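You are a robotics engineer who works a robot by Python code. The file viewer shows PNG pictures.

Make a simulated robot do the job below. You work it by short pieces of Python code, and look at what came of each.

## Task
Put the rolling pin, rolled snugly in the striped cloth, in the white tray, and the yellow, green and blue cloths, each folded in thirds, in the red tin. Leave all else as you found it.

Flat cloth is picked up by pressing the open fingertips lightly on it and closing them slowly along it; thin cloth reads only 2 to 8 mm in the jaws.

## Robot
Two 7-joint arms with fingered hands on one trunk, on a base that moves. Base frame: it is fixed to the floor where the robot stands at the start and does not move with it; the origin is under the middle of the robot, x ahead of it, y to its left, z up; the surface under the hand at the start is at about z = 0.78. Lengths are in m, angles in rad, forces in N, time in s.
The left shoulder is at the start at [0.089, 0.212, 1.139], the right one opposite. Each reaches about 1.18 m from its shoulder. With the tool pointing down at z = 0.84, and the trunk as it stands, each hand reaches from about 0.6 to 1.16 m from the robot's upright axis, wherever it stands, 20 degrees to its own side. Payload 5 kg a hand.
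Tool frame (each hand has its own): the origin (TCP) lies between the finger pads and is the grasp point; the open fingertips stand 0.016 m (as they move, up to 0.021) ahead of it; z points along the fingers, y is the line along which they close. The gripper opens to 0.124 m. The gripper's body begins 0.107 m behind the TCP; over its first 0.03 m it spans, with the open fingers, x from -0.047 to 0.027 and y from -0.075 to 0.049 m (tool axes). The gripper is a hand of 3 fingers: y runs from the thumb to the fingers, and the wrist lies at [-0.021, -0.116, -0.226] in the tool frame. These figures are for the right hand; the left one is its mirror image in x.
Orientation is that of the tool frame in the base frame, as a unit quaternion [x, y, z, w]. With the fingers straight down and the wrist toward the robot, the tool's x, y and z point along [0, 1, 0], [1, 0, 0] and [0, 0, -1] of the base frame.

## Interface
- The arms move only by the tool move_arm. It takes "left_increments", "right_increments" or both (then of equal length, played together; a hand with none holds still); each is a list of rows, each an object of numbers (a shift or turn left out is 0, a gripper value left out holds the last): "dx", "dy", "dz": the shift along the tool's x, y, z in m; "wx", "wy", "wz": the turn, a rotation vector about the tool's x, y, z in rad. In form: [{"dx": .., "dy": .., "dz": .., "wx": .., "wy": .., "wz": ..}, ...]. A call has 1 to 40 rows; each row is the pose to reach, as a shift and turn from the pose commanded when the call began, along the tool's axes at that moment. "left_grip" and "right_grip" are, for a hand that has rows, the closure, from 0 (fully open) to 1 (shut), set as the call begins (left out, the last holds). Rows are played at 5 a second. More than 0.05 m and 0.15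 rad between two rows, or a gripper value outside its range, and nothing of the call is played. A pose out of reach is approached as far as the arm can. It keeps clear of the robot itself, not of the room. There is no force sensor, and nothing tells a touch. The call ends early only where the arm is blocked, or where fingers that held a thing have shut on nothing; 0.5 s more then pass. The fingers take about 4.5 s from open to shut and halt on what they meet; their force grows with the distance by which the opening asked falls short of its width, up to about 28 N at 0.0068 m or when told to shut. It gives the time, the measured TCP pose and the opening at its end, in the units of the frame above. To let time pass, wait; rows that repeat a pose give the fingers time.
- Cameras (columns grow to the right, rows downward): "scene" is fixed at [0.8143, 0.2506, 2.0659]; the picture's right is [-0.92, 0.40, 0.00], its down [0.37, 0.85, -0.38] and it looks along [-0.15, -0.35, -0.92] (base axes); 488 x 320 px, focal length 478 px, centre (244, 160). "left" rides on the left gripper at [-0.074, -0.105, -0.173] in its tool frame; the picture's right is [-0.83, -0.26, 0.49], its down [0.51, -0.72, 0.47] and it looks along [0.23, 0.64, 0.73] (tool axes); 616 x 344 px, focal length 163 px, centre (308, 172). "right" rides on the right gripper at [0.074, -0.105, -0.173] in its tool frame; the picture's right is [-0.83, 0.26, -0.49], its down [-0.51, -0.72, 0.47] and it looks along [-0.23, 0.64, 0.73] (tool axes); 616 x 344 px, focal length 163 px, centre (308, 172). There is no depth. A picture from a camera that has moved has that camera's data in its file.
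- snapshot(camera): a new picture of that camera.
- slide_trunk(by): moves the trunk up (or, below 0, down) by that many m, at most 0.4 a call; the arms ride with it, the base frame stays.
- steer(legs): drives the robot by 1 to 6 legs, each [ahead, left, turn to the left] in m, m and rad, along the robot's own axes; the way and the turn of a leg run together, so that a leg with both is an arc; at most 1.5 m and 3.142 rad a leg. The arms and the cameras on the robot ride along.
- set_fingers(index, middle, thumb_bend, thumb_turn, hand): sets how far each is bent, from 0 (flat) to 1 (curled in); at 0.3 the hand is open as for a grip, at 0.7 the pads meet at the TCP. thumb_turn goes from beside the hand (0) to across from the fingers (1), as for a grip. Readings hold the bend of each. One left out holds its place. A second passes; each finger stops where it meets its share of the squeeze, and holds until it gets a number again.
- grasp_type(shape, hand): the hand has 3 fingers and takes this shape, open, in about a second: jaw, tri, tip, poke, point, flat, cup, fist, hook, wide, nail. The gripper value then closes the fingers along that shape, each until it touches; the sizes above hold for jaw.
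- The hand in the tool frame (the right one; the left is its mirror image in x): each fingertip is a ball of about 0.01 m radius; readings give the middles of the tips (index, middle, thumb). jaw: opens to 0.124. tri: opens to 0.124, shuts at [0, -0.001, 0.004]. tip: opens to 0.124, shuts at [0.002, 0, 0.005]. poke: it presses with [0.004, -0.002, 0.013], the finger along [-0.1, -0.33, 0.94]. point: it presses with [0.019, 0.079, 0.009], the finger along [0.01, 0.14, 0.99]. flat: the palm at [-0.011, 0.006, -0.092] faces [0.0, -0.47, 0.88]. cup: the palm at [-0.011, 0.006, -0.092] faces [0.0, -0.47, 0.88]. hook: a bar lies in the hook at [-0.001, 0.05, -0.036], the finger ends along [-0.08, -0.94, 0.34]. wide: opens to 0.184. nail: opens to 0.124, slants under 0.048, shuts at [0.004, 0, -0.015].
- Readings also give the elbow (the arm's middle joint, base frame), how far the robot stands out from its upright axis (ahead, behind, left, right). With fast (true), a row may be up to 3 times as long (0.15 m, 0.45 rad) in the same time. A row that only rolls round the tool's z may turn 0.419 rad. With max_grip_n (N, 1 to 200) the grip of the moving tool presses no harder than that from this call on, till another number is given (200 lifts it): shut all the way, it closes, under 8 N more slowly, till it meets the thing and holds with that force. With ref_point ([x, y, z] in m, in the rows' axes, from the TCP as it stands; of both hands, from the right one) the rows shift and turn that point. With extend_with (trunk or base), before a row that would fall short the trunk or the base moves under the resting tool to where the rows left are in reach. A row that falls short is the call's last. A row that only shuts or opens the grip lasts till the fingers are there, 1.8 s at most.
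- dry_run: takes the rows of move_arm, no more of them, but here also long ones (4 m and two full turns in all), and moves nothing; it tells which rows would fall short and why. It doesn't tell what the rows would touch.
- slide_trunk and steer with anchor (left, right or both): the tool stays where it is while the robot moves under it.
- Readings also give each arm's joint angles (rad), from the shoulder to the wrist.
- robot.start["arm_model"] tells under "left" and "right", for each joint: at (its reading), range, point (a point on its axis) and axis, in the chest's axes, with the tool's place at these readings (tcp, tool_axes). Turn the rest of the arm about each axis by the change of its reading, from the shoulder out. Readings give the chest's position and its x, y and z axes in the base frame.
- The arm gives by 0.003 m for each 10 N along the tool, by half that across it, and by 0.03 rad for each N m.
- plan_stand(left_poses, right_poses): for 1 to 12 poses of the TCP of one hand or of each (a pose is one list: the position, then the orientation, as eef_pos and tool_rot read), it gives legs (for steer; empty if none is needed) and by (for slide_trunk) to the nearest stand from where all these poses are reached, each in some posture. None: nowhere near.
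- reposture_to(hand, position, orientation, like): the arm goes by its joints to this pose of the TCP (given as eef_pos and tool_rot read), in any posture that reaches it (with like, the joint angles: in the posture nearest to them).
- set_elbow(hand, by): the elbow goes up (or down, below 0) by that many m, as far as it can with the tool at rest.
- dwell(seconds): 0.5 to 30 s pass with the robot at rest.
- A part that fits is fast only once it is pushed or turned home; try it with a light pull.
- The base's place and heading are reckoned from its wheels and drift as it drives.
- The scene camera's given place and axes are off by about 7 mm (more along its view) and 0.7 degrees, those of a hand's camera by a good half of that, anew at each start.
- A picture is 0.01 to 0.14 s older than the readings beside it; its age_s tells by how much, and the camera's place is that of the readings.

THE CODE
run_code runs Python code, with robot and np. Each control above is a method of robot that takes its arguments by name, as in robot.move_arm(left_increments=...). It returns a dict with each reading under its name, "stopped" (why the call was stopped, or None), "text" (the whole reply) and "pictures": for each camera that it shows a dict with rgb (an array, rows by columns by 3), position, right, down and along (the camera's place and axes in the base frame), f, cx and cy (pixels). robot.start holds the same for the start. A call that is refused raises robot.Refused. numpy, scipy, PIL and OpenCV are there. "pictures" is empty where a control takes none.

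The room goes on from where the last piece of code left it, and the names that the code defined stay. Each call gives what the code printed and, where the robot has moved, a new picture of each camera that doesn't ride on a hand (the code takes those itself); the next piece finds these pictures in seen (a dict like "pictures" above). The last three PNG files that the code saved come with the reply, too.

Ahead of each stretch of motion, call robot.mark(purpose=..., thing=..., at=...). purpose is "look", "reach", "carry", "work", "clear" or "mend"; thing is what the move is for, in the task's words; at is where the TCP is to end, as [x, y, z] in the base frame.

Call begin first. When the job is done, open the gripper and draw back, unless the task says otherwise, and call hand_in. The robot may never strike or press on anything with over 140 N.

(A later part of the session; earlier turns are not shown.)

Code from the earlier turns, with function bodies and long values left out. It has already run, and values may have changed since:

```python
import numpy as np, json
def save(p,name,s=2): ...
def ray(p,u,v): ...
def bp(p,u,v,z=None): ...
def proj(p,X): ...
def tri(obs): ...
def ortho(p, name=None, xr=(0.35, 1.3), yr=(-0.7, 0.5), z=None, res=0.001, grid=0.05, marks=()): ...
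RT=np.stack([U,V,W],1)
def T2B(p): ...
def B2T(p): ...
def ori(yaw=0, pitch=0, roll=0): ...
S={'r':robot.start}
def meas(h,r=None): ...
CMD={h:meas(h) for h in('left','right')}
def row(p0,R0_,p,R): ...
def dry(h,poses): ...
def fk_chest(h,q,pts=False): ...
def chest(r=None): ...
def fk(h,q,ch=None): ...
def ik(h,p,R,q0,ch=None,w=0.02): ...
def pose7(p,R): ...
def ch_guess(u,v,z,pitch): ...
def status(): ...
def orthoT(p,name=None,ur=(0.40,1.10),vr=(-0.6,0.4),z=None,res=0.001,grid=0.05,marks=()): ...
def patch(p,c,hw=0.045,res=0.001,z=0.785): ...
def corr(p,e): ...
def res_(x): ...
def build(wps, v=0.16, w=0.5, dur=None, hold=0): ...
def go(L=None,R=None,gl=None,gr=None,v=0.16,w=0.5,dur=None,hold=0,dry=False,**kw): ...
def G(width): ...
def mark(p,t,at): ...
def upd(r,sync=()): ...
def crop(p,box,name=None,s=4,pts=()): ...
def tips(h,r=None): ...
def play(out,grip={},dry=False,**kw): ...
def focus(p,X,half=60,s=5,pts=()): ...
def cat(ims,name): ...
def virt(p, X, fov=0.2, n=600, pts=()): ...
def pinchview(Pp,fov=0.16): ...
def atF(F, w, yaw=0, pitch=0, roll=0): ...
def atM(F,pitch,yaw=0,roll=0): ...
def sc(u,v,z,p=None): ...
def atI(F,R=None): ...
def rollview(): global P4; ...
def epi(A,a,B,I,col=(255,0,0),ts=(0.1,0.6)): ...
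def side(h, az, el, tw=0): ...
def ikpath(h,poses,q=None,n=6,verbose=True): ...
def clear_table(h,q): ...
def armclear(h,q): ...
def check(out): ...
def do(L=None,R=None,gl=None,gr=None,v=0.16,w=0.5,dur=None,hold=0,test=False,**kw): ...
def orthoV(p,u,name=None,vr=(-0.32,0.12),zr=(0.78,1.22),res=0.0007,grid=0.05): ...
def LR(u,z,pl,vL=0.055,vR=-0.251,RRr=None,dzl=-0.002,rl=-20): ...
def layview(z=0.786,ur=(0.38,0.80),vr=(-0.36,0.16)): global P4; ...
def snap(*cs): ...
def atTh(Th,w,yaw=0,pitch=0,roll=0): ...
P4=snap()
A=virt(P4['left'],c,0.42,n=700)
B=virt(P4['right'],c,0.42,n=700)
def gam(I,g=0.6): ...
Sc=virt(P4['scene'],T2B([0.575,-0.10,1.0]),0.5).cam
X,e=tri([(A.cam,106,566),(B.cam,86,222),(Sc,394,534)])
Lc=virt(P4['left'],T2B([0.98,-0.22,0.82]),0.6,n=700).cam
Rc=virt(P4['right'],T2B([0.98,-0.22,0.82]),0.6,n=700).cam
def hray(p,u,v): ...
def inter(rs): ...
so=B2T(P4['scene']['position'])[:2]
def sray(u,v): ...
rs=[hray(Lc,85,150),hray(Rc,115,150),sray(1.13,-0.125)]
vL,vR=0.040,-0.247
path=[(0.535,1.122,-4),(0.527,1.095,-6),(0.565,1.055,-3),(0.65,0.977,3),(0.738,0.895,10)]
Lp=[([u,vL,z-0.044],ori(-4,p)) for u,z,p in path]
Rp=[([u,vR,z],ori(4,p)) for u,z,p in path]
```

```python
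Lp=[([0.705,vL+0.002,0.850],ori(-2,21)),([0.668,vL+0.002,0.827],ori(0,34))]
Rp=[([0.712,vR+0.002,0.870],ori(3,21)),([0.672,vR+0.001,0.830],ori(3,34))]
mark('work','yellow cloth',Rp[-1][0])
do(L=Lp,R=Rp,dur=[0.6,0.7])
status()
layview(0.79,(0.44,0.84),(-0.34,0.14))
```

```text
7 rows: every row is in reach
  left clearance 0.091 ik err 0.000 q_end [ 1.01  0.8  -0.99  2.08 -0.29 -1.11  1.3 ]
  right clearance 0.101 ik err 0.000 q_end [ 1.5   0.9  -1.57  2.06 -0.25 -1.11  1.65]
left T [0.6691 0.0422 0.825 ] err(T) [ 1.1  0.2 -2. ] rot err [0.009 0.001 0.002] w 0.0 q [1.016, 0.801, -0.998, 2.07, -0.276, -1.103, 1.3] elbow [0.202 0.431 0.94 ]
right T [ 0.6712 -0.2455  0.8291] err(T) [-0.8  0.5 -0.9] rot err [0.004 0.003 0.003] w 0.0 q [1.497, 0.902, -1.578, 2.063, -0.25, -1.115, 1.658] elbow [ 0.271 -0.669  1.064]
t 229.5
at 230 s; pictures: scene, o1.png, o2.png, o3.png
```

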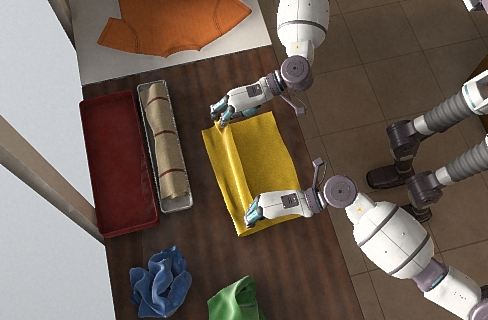

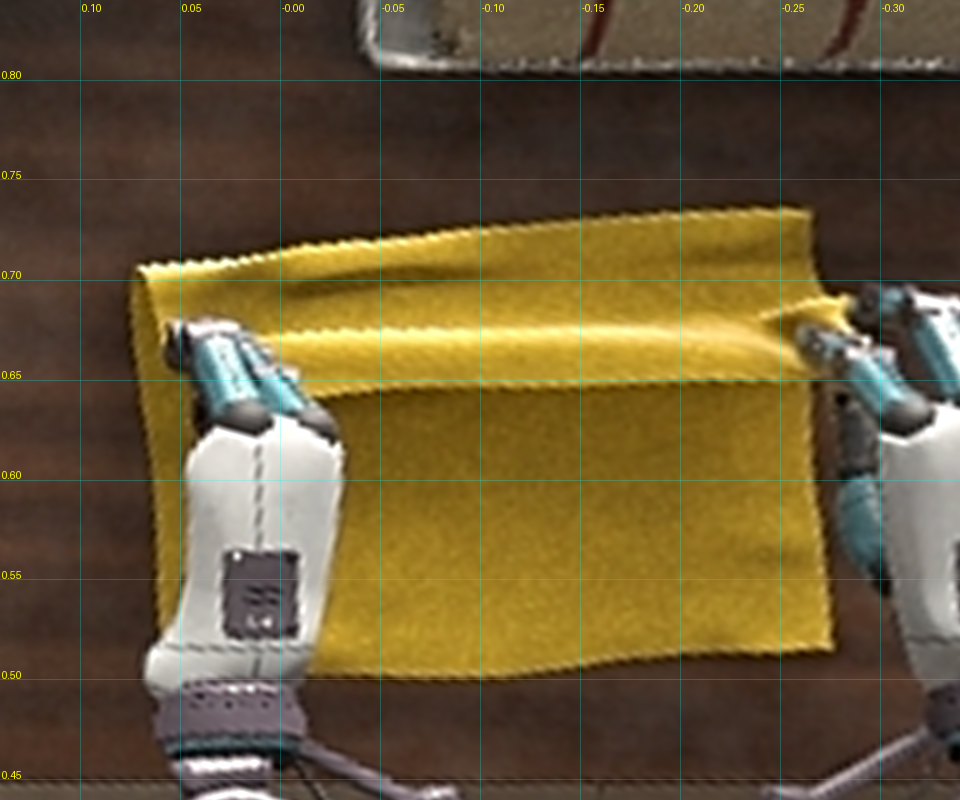

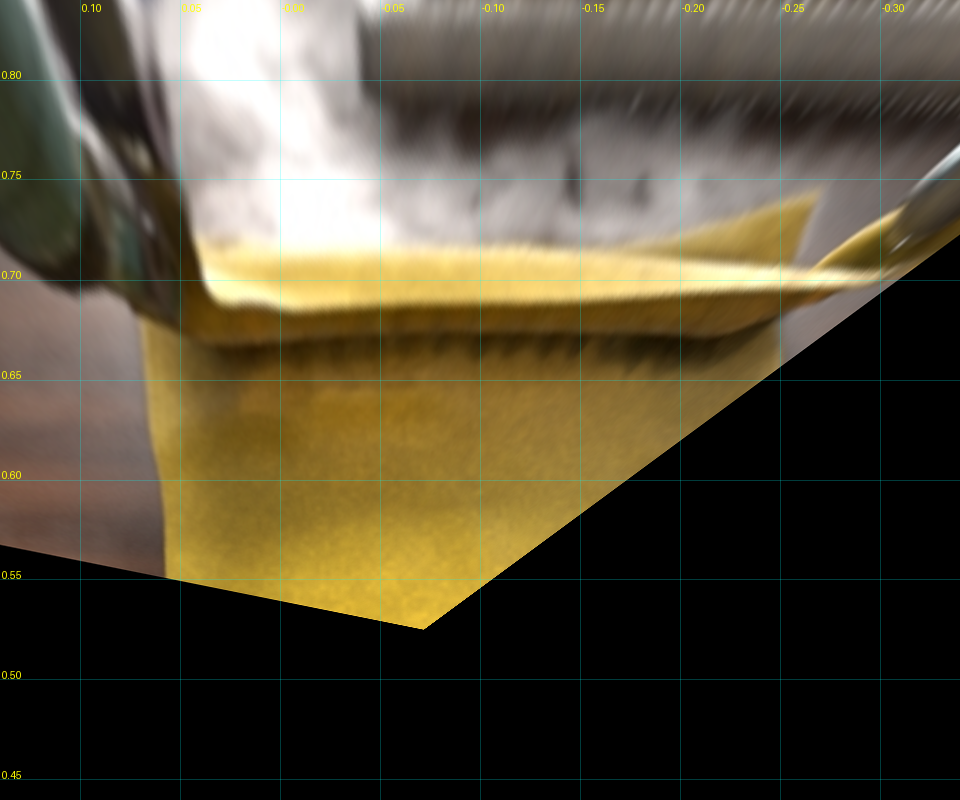

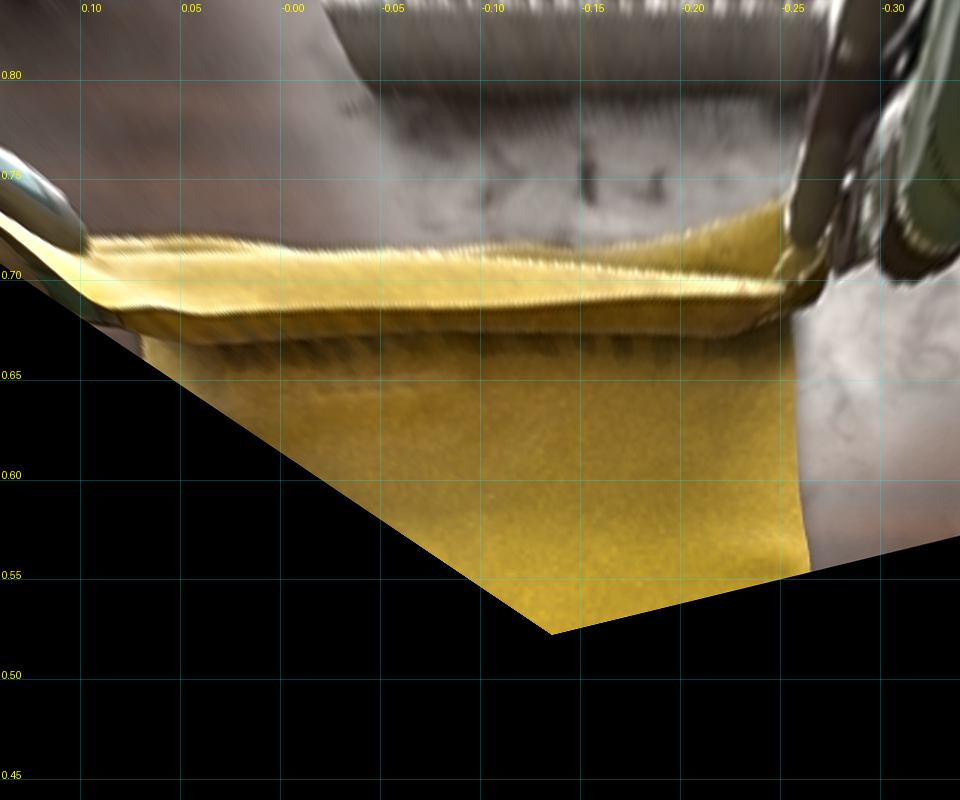

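```python
Lp=[([0.667,0.044,0.829],ori(0,32)),([0.625,0.052,0.826],ori(1,24)),([0.607,0.054,0.838],ori(2,18)),([0.645,0.051,0.858],ori(4,10)),([0.692,0.047,0.845],ori(5,3))]
Rp=[([0.670,-0.247,0.832],ori(3,32)),([0.630,-0.252,0.828],ori(3,24)),([0.615,-0.252,0.840],ori(4,18)),([0.662,-0.245,0.860],ori(5,10)),([0.720,-0.238,0.847],ori(5,3))]
mark('reach','yellow cloth',Rp[-1][0])
do(L=Lp,R=Rp,gl=G(0.045),gr=G(0.045),dur=[0.6,0.6,0.4,0.5,0.6])
status()
layview(0.79,(0.44,0.84),(-0.34,0.14))
```

```text
14 rows: every row is in reach
  left clearance 0.093 ik err 0.000 q_end [ 1.27  0.7  -0.93  1.91  0.45 -1.44  1.02]
  right clearance 0.103 ik err 0.000 q_end [ 1.77  0.79 -1.56  1.82  0.69 -1.08  1.16]
left T [0.6926 0.0475 0.8431] err(T) [ 0.6  0.5 -1.9] rot err [ 0.004 -0.001 -0.001] w 0.044 q [1.274, 0.709, -0.946, 1.908, 0.454, -1.429, 1.026] elbow [0.291 0.397 0.982]
right T [ 0.7192 -0.2381  0.8467] err(T) [-0.8 -0.1 -0.3] rot err [ 0.002  0.004 -0.001] w 0.0466 q [1.775, 0.789, -1.573, 1.82, 0.696, -1.072, 1.162] elbow [ 0.344 -0.63   1.137]
t 232.8
at 233 s; pictures: scene, o1.png, o2.png, o3.png
```

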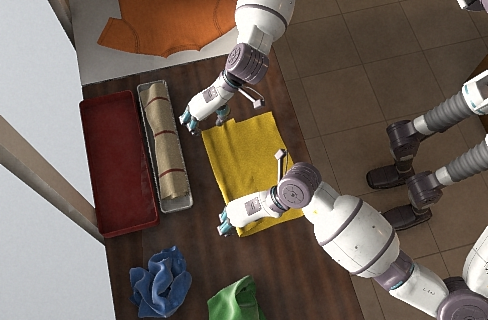

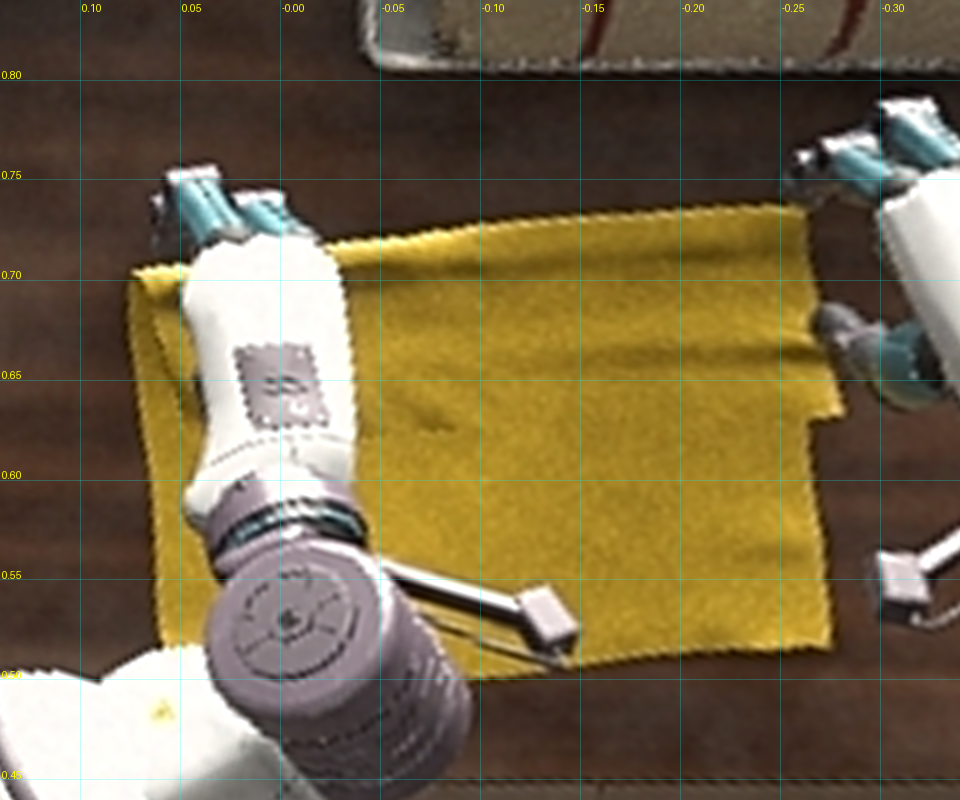

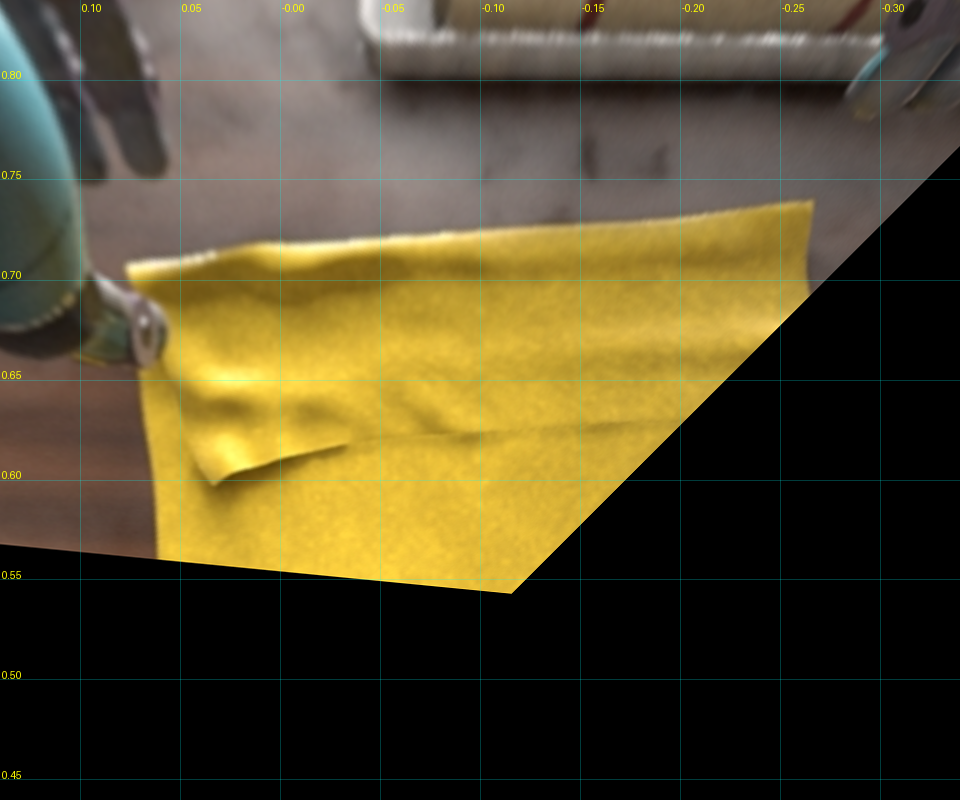

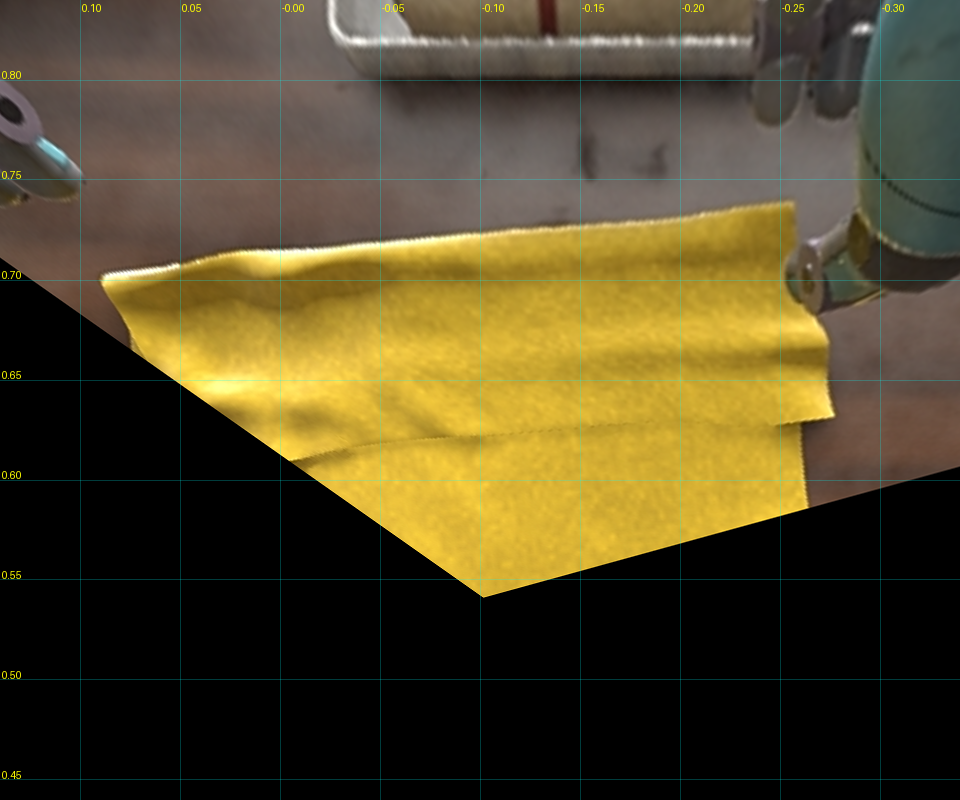

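```python
Lq=atF([0.731,0.045,0.7905],0.040,5,-3);Rq=atF([0.7585,-0.235,0.7925],0.036,5,-3)
Lp=[(Lq[0]+[-0.002,0,0.014],Lq[1]),Lq];Rp=[(Rq[0]+[-0.002,0,0.014],Rq[1]),Rq]
mark('reach','yellow cloth',Rq[0])
do(L=Lp,R=Rp,gl=G(0.040),gr=G(0.036),dur=[0.45,0.55])
status()
for h in('left','right'): print(h,[np.round(B2T(t),4) for t in tips(h)],S['r'][h+'_fingertips'])
P4=snap();pinchview(P4,0.14)
```

```text
5 rows: every row is in reach
  left clearance 0.134 ik err 0.000 q_end [ 1.27  0.66 -0.96  1.79  0.51 -1.41  0.98]
  right clearance 0.169 ik err 0.000 q_end [ 1.75  0.73 -1.59  1.69  0.79 -1.05  1.08]
left T [0.7019 0.0428 0.7984] err(T) [1.  0.4 1.8] rot err [-0.004 -0.007 -0.001] w 0.0401 q [1.264, 0.66, -0.951, 1.791, 0.508, -1.403, 0.981] elbow [0.298 0.378 0.97 ]
right T [ 0.7287 -0.2371  0.799 ] err(T) [-1.6  0.4  0.5] rot err [ 0.003 -0.    -0.004] w 0.0366 q [1.754, 0.728, -1.595, 1.689, 0.798, -1.045, 1.08] elbow [ 0.36  -0.608  1.123]
t 234.3
left [array([0.7305, 0.0379, 0.7918]), array([0.7284, 0.0607, 0.7912]), array([0.671 , 0.0404, 0.7967])] [[-0.0073, 0.0283, 0.0053], [0.0156, 0.0283, 0.0057], [0.0004, -0.0309, 0.0032]]
right [array([ 0.7548, -0.2263,  0.7926]), array([ 0.7577, -0.2498,  0.7925]), array([ 0.701 , -0.24  ,  0.7986])] [[0.0084, 0.0272, 0.0049], [-0.0153, 0.028, 0.005], [-0.0004, -0.0278, 0.0019]]
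at 234 s; pictures: scene, c1.png, c2.png
```

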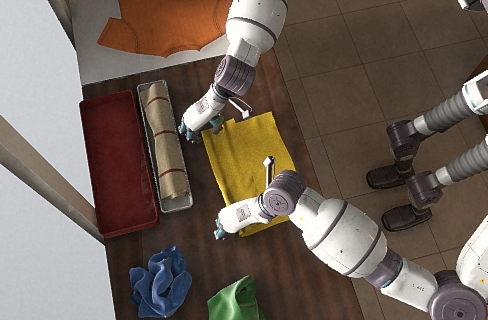

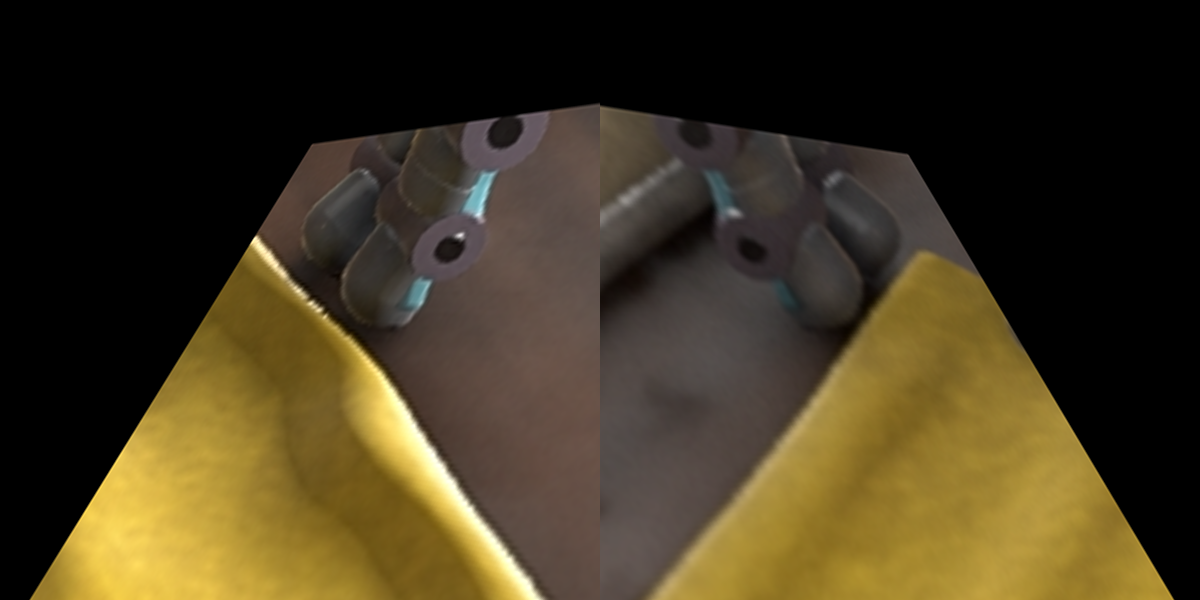

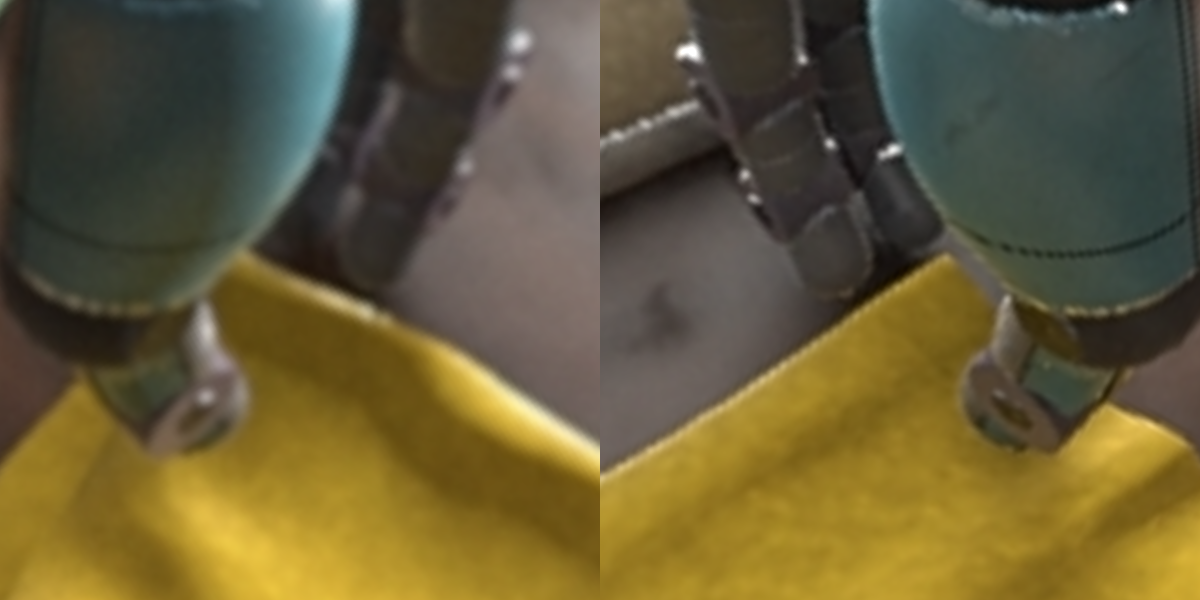

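```python
pL=B2T(CMD['left'][0]);pR=B2T(CMD['right'][0])
Lp=[(pL+[-0.006,0,0.0008],ori(5,-4)),(pL+[-0.012,-0.001,0.002],ori(5,-6))]
Rp=[(pR+[-0.008,0,-0.0005],ori(5,-4)),(pR+[-0.015,-0.001,0.0005],ori(5,-6))]
do(L=Lp,R=Rp,gl=1,gr=1,dur=[0.6,0.7],hold=2,max_grip_n=25)
status()
for h in('left','right'): print(h,[np.round(B2T(t),4) for t in tips(h)])
P4=snap();pinchview(P4,0.14)
orthoT(P4['scene'],'o1.png',ur=(0.44,0.84),vr=(-0.34,0.14),z=0.79,res=0.0005,grid=0.05)
```

```text
9 rows: every row is in reach
  left clearance 0.133 ik err 0.000 q_end [ 1.27  0.66 -0.95  1.79  0.56 -1.45  0.97]
  right clearance 0.169 ik err 0.000 q_end [ 1.76  0.73 -1.6   1.7   0.85 -1.08  1.06]
left T [0.6898 0.0414 0.7978] err(T) [ 0.9  0.  -0.8] rot err [0.001 0.001 0.001] w 0.0 q [1.278, 0.661, -0.96, 1.792, 0.562, -1.445, 0.976] elbow [0.301 0.379 0.974]
right T [ 0.7146 -0.2371  0.7983] err(T) [-0.8  1.3 -0.7] rot err [-0.001  0.004  0.   ] w 0.0 q [1.754, 0.733, -1.592, 1.703, 0.845, -1.075, 1.066] elbow [ 0.358 -0.609  1.124]
t 237.3
left [array([0.6937, 0.0327, 0.7923]), array([0.689 , 0.0584, 0.7927]), array([0.6774, 0.0414, 0.7955])]
right [array([ 0.718 , -0.2273,  0.7927]), array([ 0.717 , -0.2528,  0.7942]), array([ 0.7036, -0.238 ,  0.7951])]
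at 237 s; pictures: scene, c1.png, c2.png, o1.png
```

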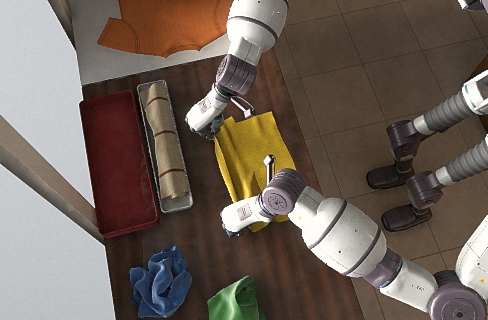

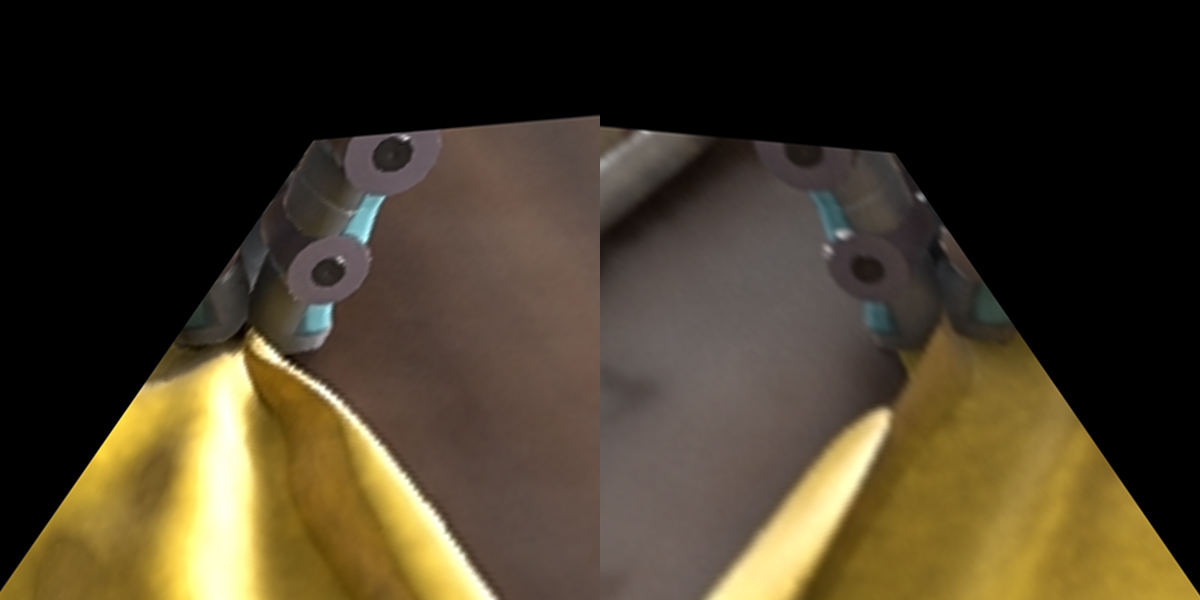

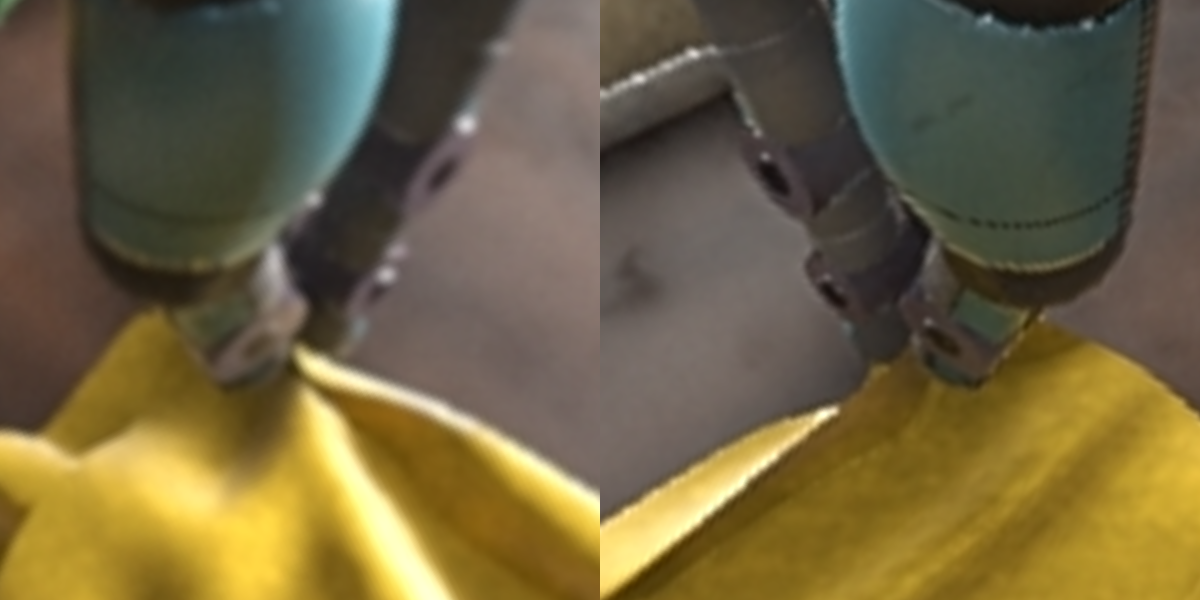

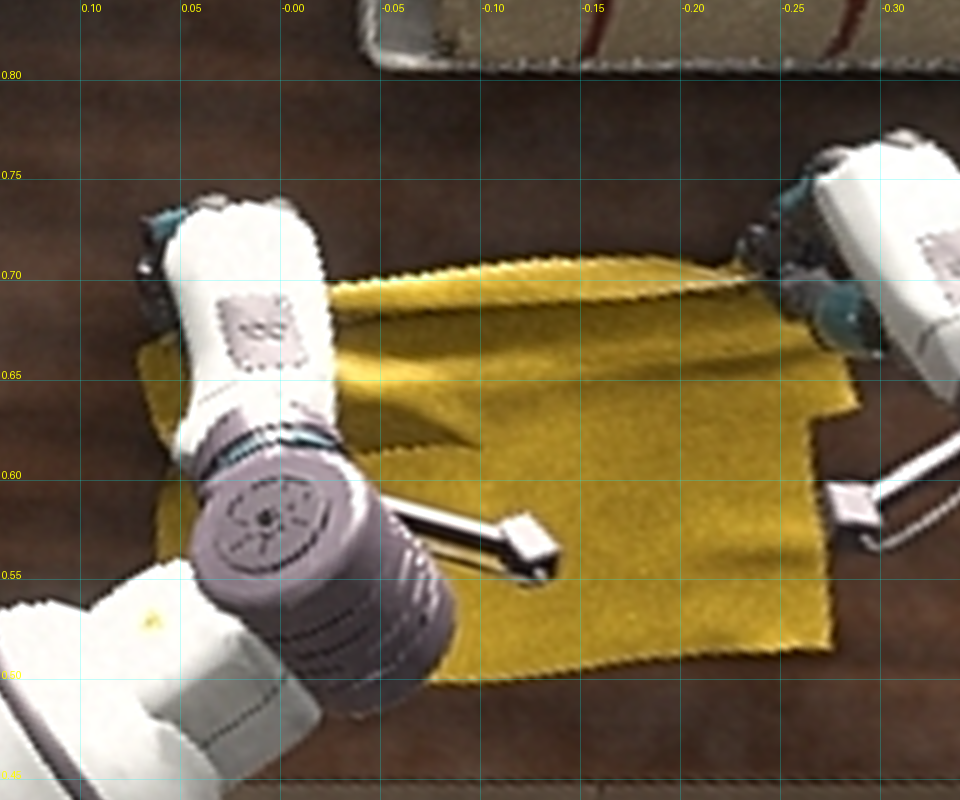

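```python
pL=B2T(CMD['left'][0]);pR=B2T(CMD['right'][0])
Lp=[(pL+[-0.003,0,0.02],ori(5,-5)),([0.675,0.040,0.875],ori(4,0))]
Rp=[(pR+[-0.003,0,0.02],ori(5,-5)),([0.695,-0.239,0.875],ori(4,0))]
mark('carry','yellow cloth',[1.0,-0.22,0.95])
do(L=Lp,R=Rp,dur=[0.4,0.6])
status()
P4=snap();pinchview(P4,0.2)
c=T2B([0.66,-0.10,0.82])
cat([virt(P4['left'],c,0.45),virt(P4['right'],c,0.45)],'c3.png')
```

```text
5 rows: every row is in reach
  left clearance 0.145 ik err 0.000 q_end [ 1.31  0.71 -0.93  1.95  0.54 -1.51  1.01]
  right clearance 0.181 ik err 0.000 q_end [ 1.81  0.81 -1.56  1.88  0.78 -1.16  1.16]
left T [0.6758 0.0404 0.8726] err(T) [ 0.8  0.4 -2.4] rot err [ 0.007 -0.002  0.001] w 0.0 q [1.307, 0.707, -0.925, 1.944, 0.543, -1.511, 1.002] elbow [0.301 0.397 0.994]
right T [ 0.695  -0.2387  0.874 ] err(T) [ 0.   0.3 -1. ] rot err [ 0.004  0.001 -0.001] w 0.0 q [1.813, 0.81, -1.562, 1.881, 0.782, -1.154, 1.159] elbow [ 0.341 -0.637  1.153]
t 238.8
at 239 s; pictures: scene, c1.png, c2.png, c3.png
```

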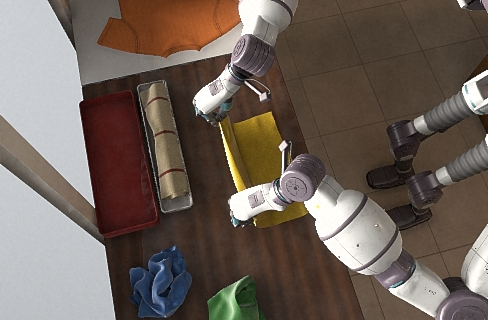

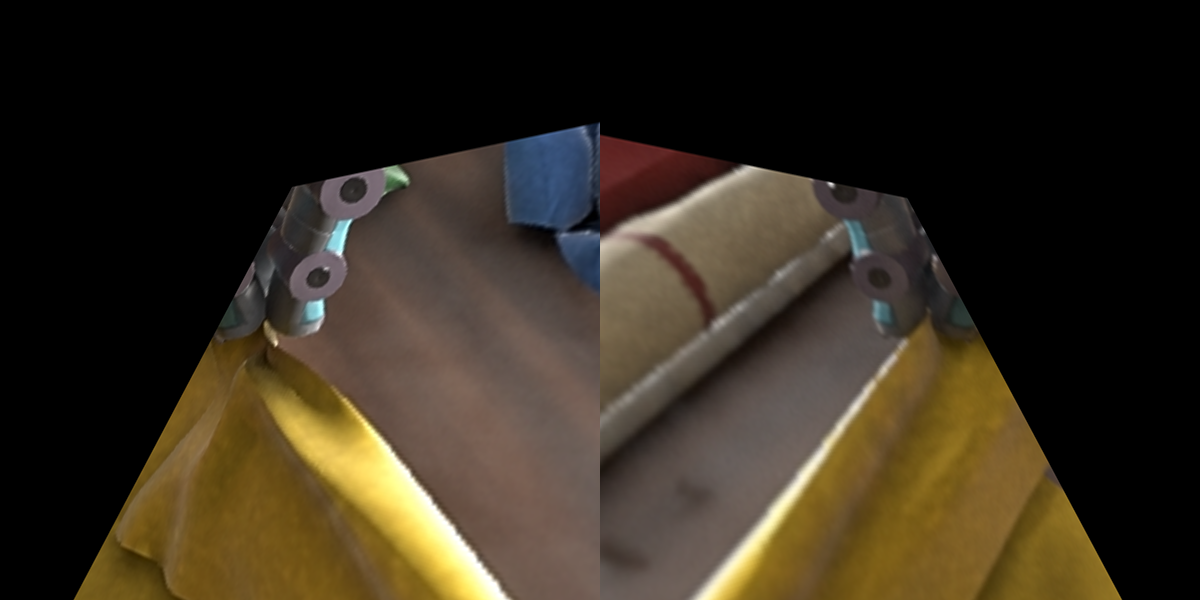

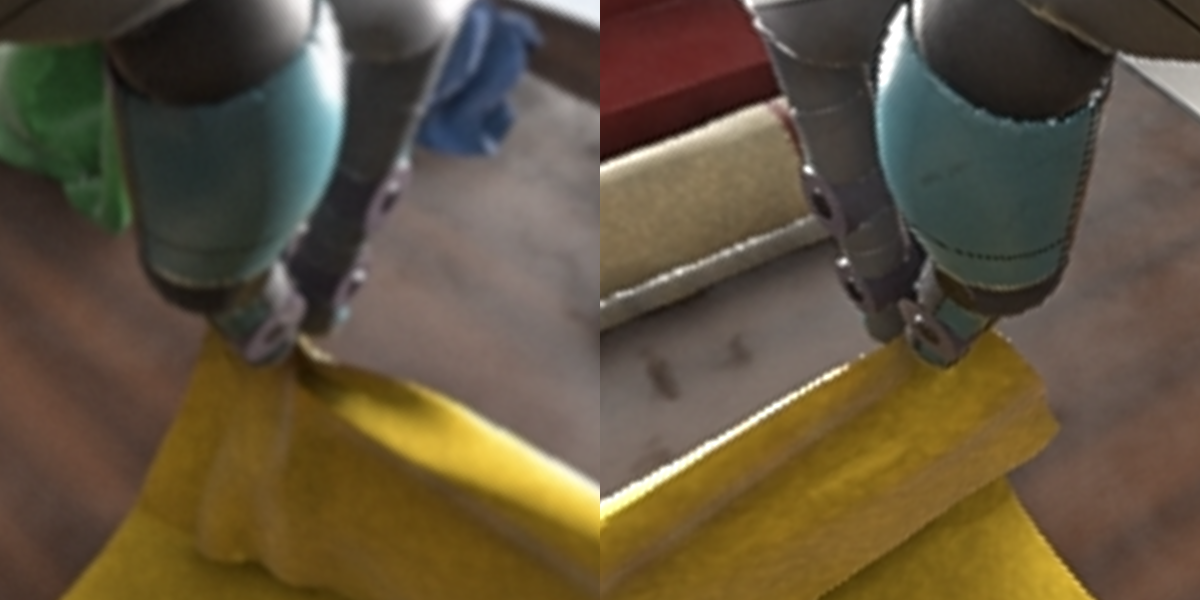

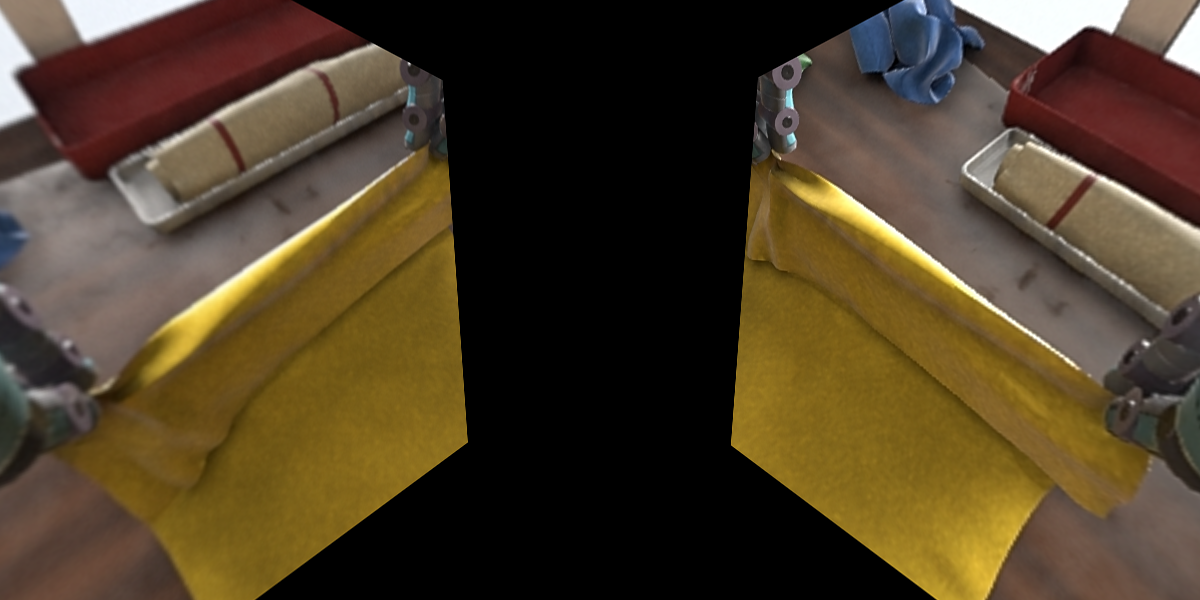

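```python
Lp=[([0.645,0.030,0.96],ori(2,3)),([0.655,0.0,1.05],ori(-2,8)),([0.76,-0.055,1.10],ori(-5,15))]
Rp=[([0.655,-0.249,0.96],ori(3,3)),([0.658,-0.279,1.05],ori(2,8)),([0.76,-0.334,1.10],ori(0,15))]
do(L=Lp,R=Rp,dur=[0.7,0.7,1.0])
status()
P4=snap()
c=T2B([0.76,-0.195,0.99])
A=virt(P4['left'],c,0.42,n=700);B=virt(P4['right'],c,0.42,n=700)
cat([gam(A,0.8),gam(B,0.8)],'c1.png')
cat([orthoV(P4['left'],0.755,vr=(-0.40,0.02),zr=(0.82,1.14),res=0.0006),orthoV(P4['right'],0.755,vr=(-0.40,0.02),zr=(0.82,1.14),res=0.0006)],'c2.png')
virt(P4['scene'],c,0.5,n=800).save('c3.png')
```

```text
12 rows: every row is in reach
  left clearance 0.191 ik err 0.000 q_end [ 1.62  0.52 -0.9   1.86  0.55 -1.54  0.87]
  right clearance 0.257 ik err 0.000 q_end [ 2.02  0.96 -1.42  1.9   0.84 -1.17  1.05]
left T [ 0.7618 -0.054   1.0982] err(T) [ 1.8  1.  -1.8] rot err [ 0.006  0.001 -0.002] w 0.0 q [1.621, 0.52, -0.894, 1.855, 0.548, -1.543, 0.86] elbow [0.403 0.321 1.078]
right T [ 0.7598 -0.333   1.0988] err(T) [-0.2  1.  -1.2] rot err [ 0.002  0.002 -0.002] w 0.0 q [2.012, 0.955, -1.41, 1.895, 0.838, -1.175, 1.04] elbow [ 0.301 -0.685  1.229]
t 242.6
at 243 s; pictures: scene, c1.png, c2.png, c3.png
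```

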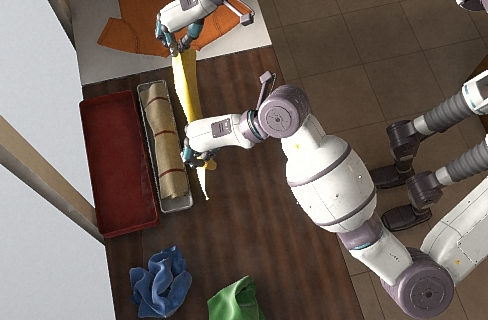

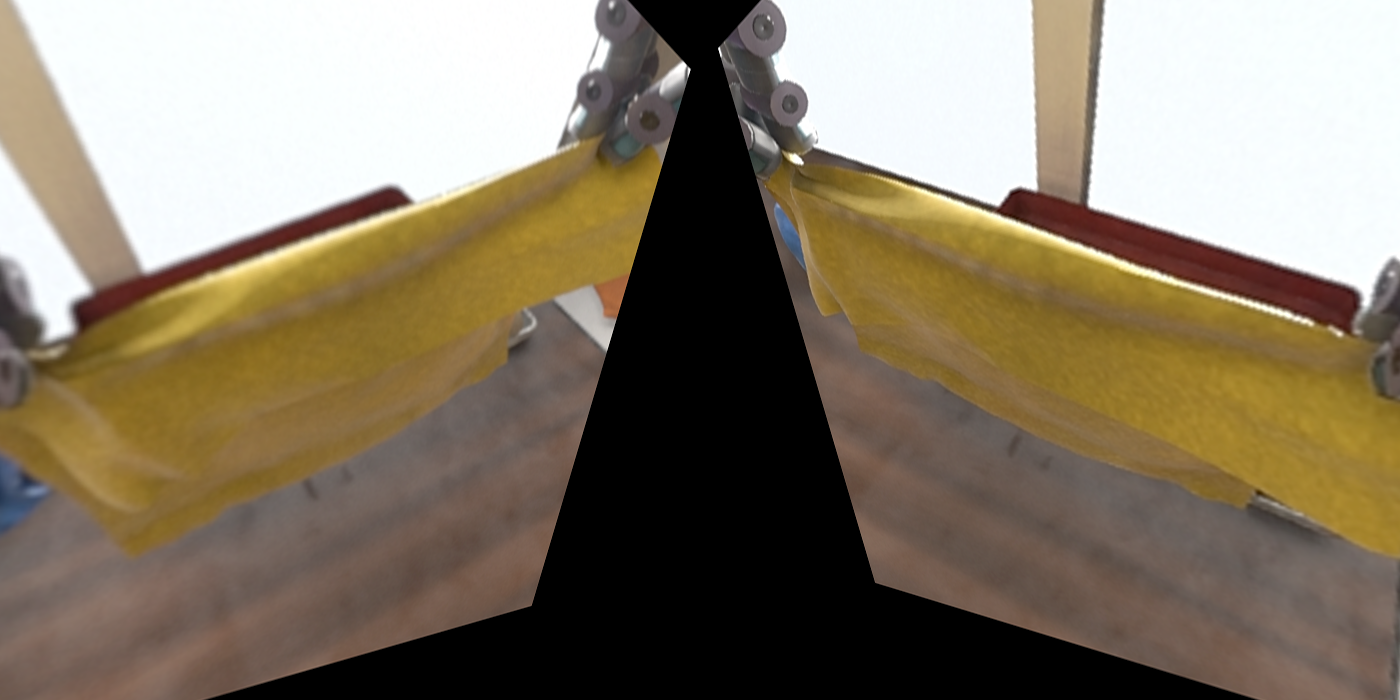

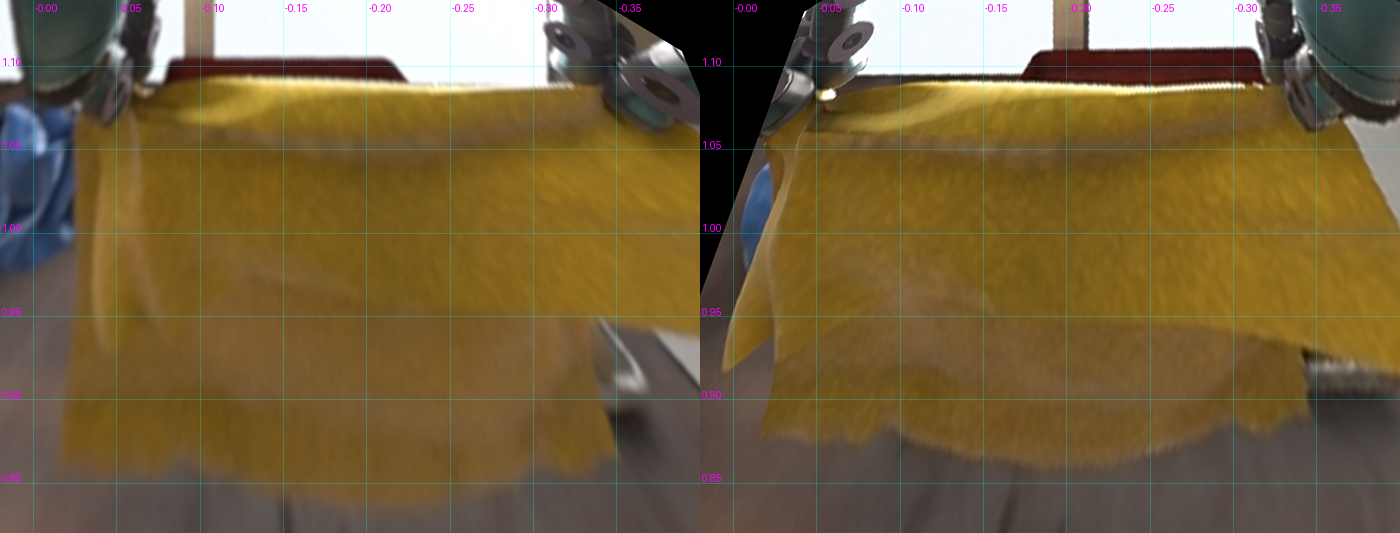

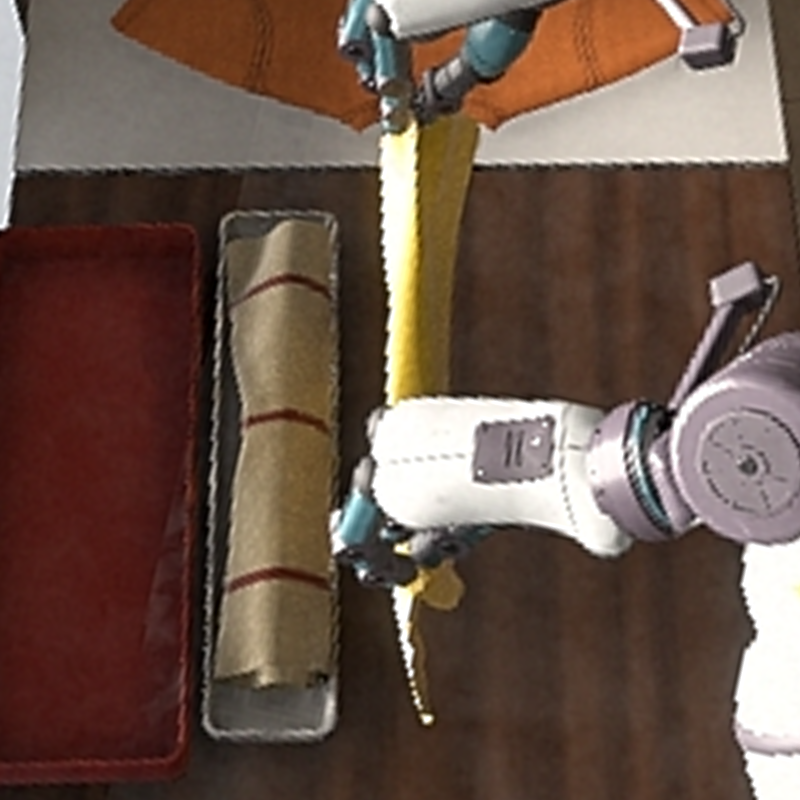

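```python
Sc=virt(P4['scene'],c,0.5,n=800).cam
for nm,obs in [('BL',[(A.cam,133,555),(B.cam,158,347)]),('BL3',[(A.cam,133,555),(B.cam,158,347),(Sc,427,722)]),('BR',[(A.cam,508,360),(B.cam,548,508)]),('Cl',[(A.cam,135,512),(B.cam,128,316)]),('Cl3',[(A.cam,135,512),(B.cam,128,316),(Sc,450,608)]),('bmid',[(A.cam,215,512),(B.cam,238,378)])]:
    X,e=tri(obs);print(nm,np.round(B2T(X),4),np.round(e,4))
for uu in(0.72,0.73):
    cat([gam(orthoV(P4['left'],uu,vr=(-0.42,0.02),zr=(0.86,1.14),res=0.0006),0.8),gam(orthoV(P4['right'],uu,vr=(-0.42,0.02),zr=(0.86,1.14),res=0.0006),0.8)],'c%d.png'%(1 if uu<0.725 else 2))
orthoT(P4['scene'],'o1.png',ur=(0.64,0.86),vr=(-0.46,0.06),z=0.99,res=0.0005,grid=0.02)
```

```text
BL [ 0.7466 -0.026   0.8977] [0.0029 0.0029]
BL3 [ 0.7481 -0.0213  0.8898] [0.003  0.0044 0.0037]
BR [ 0.7601 -0.3521  0.8712] [0.005 0.005]
Cl [ 0.7266 -0.0557  0.9878] [0.0013 0.0013]
Cl3 [ 0.729  -0.0555  0.9862] [0.0004 0.0031 0.0034]
bmid [ 0.7682 -0.0773  0.8472] [0.0043 0.0043]
at 243 s; pictures: c1.png, c2.png, o1.png
```

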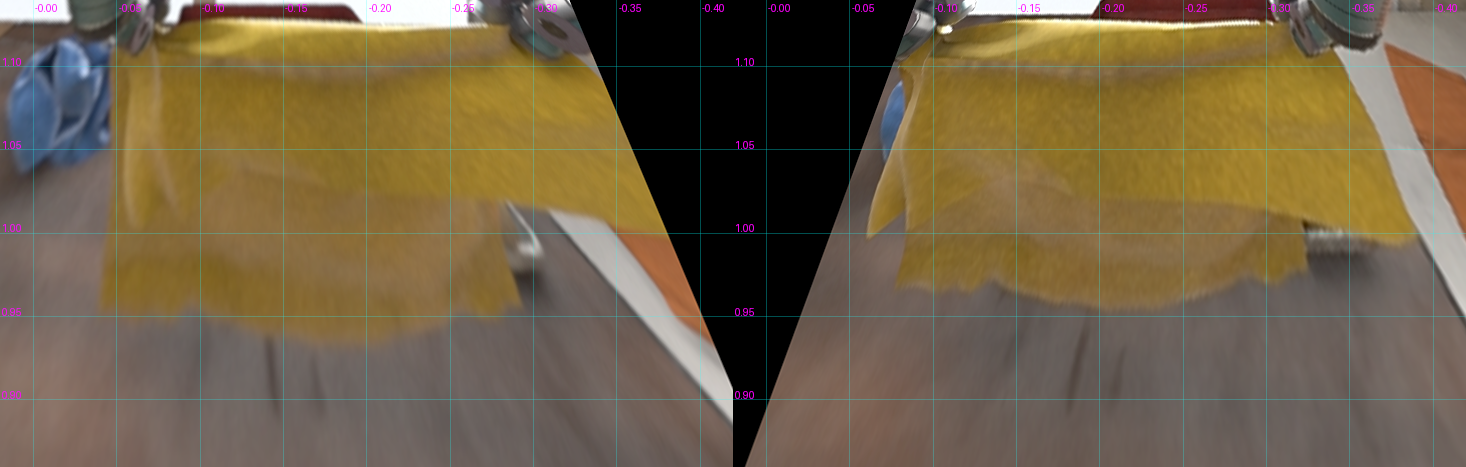

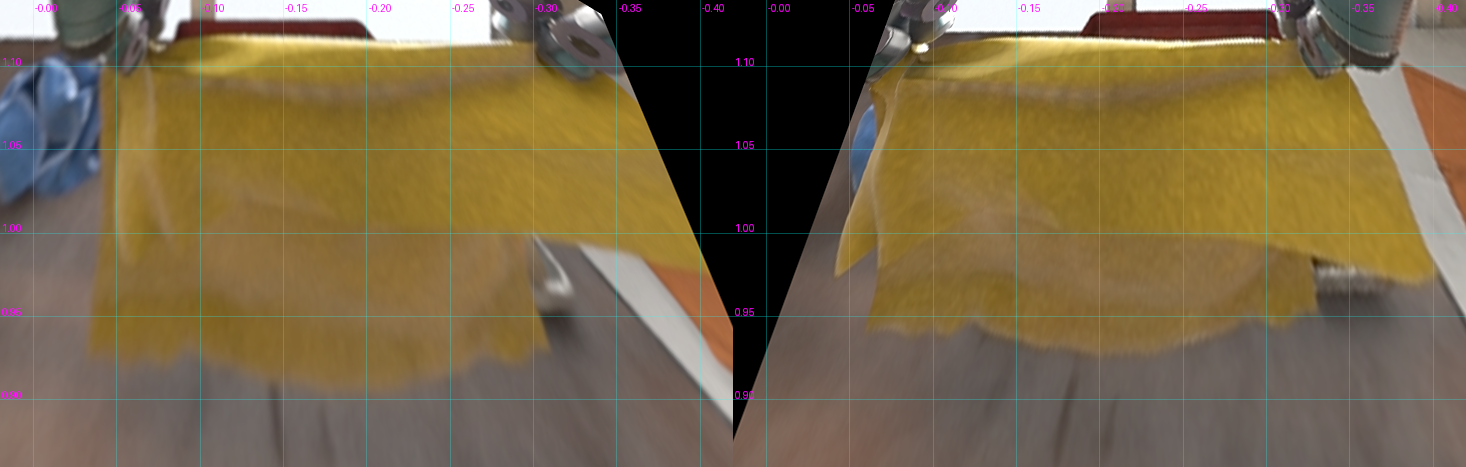

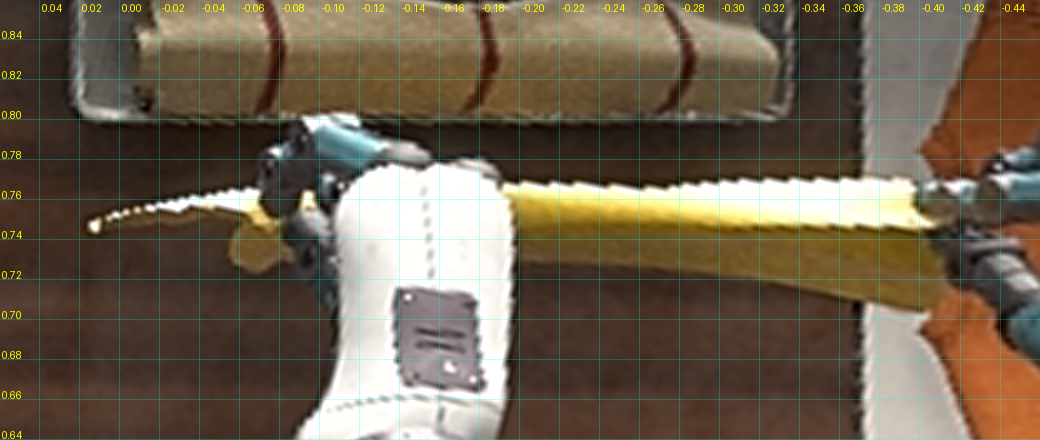

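```python
P4=snap()
A=virt(P4['left'],c,0.42,n=700);B=virt(P4['right'],c,0.42,n=700)
cat([gam(A,0.8),gam(B,0.8)],'c1.png')
orthoT(P4['scene'],'o1.png',ur=(0.64,0.86),vr=(-0.46,0.06),z=0.99,res=0.0005,grid=0.02)
pinchview(P4,0.16)
print(P4['left']['raw'].get('age_s'))
```

```text
0.04
at 244 s; pictures: o1.png, c1.png, c2.png
```

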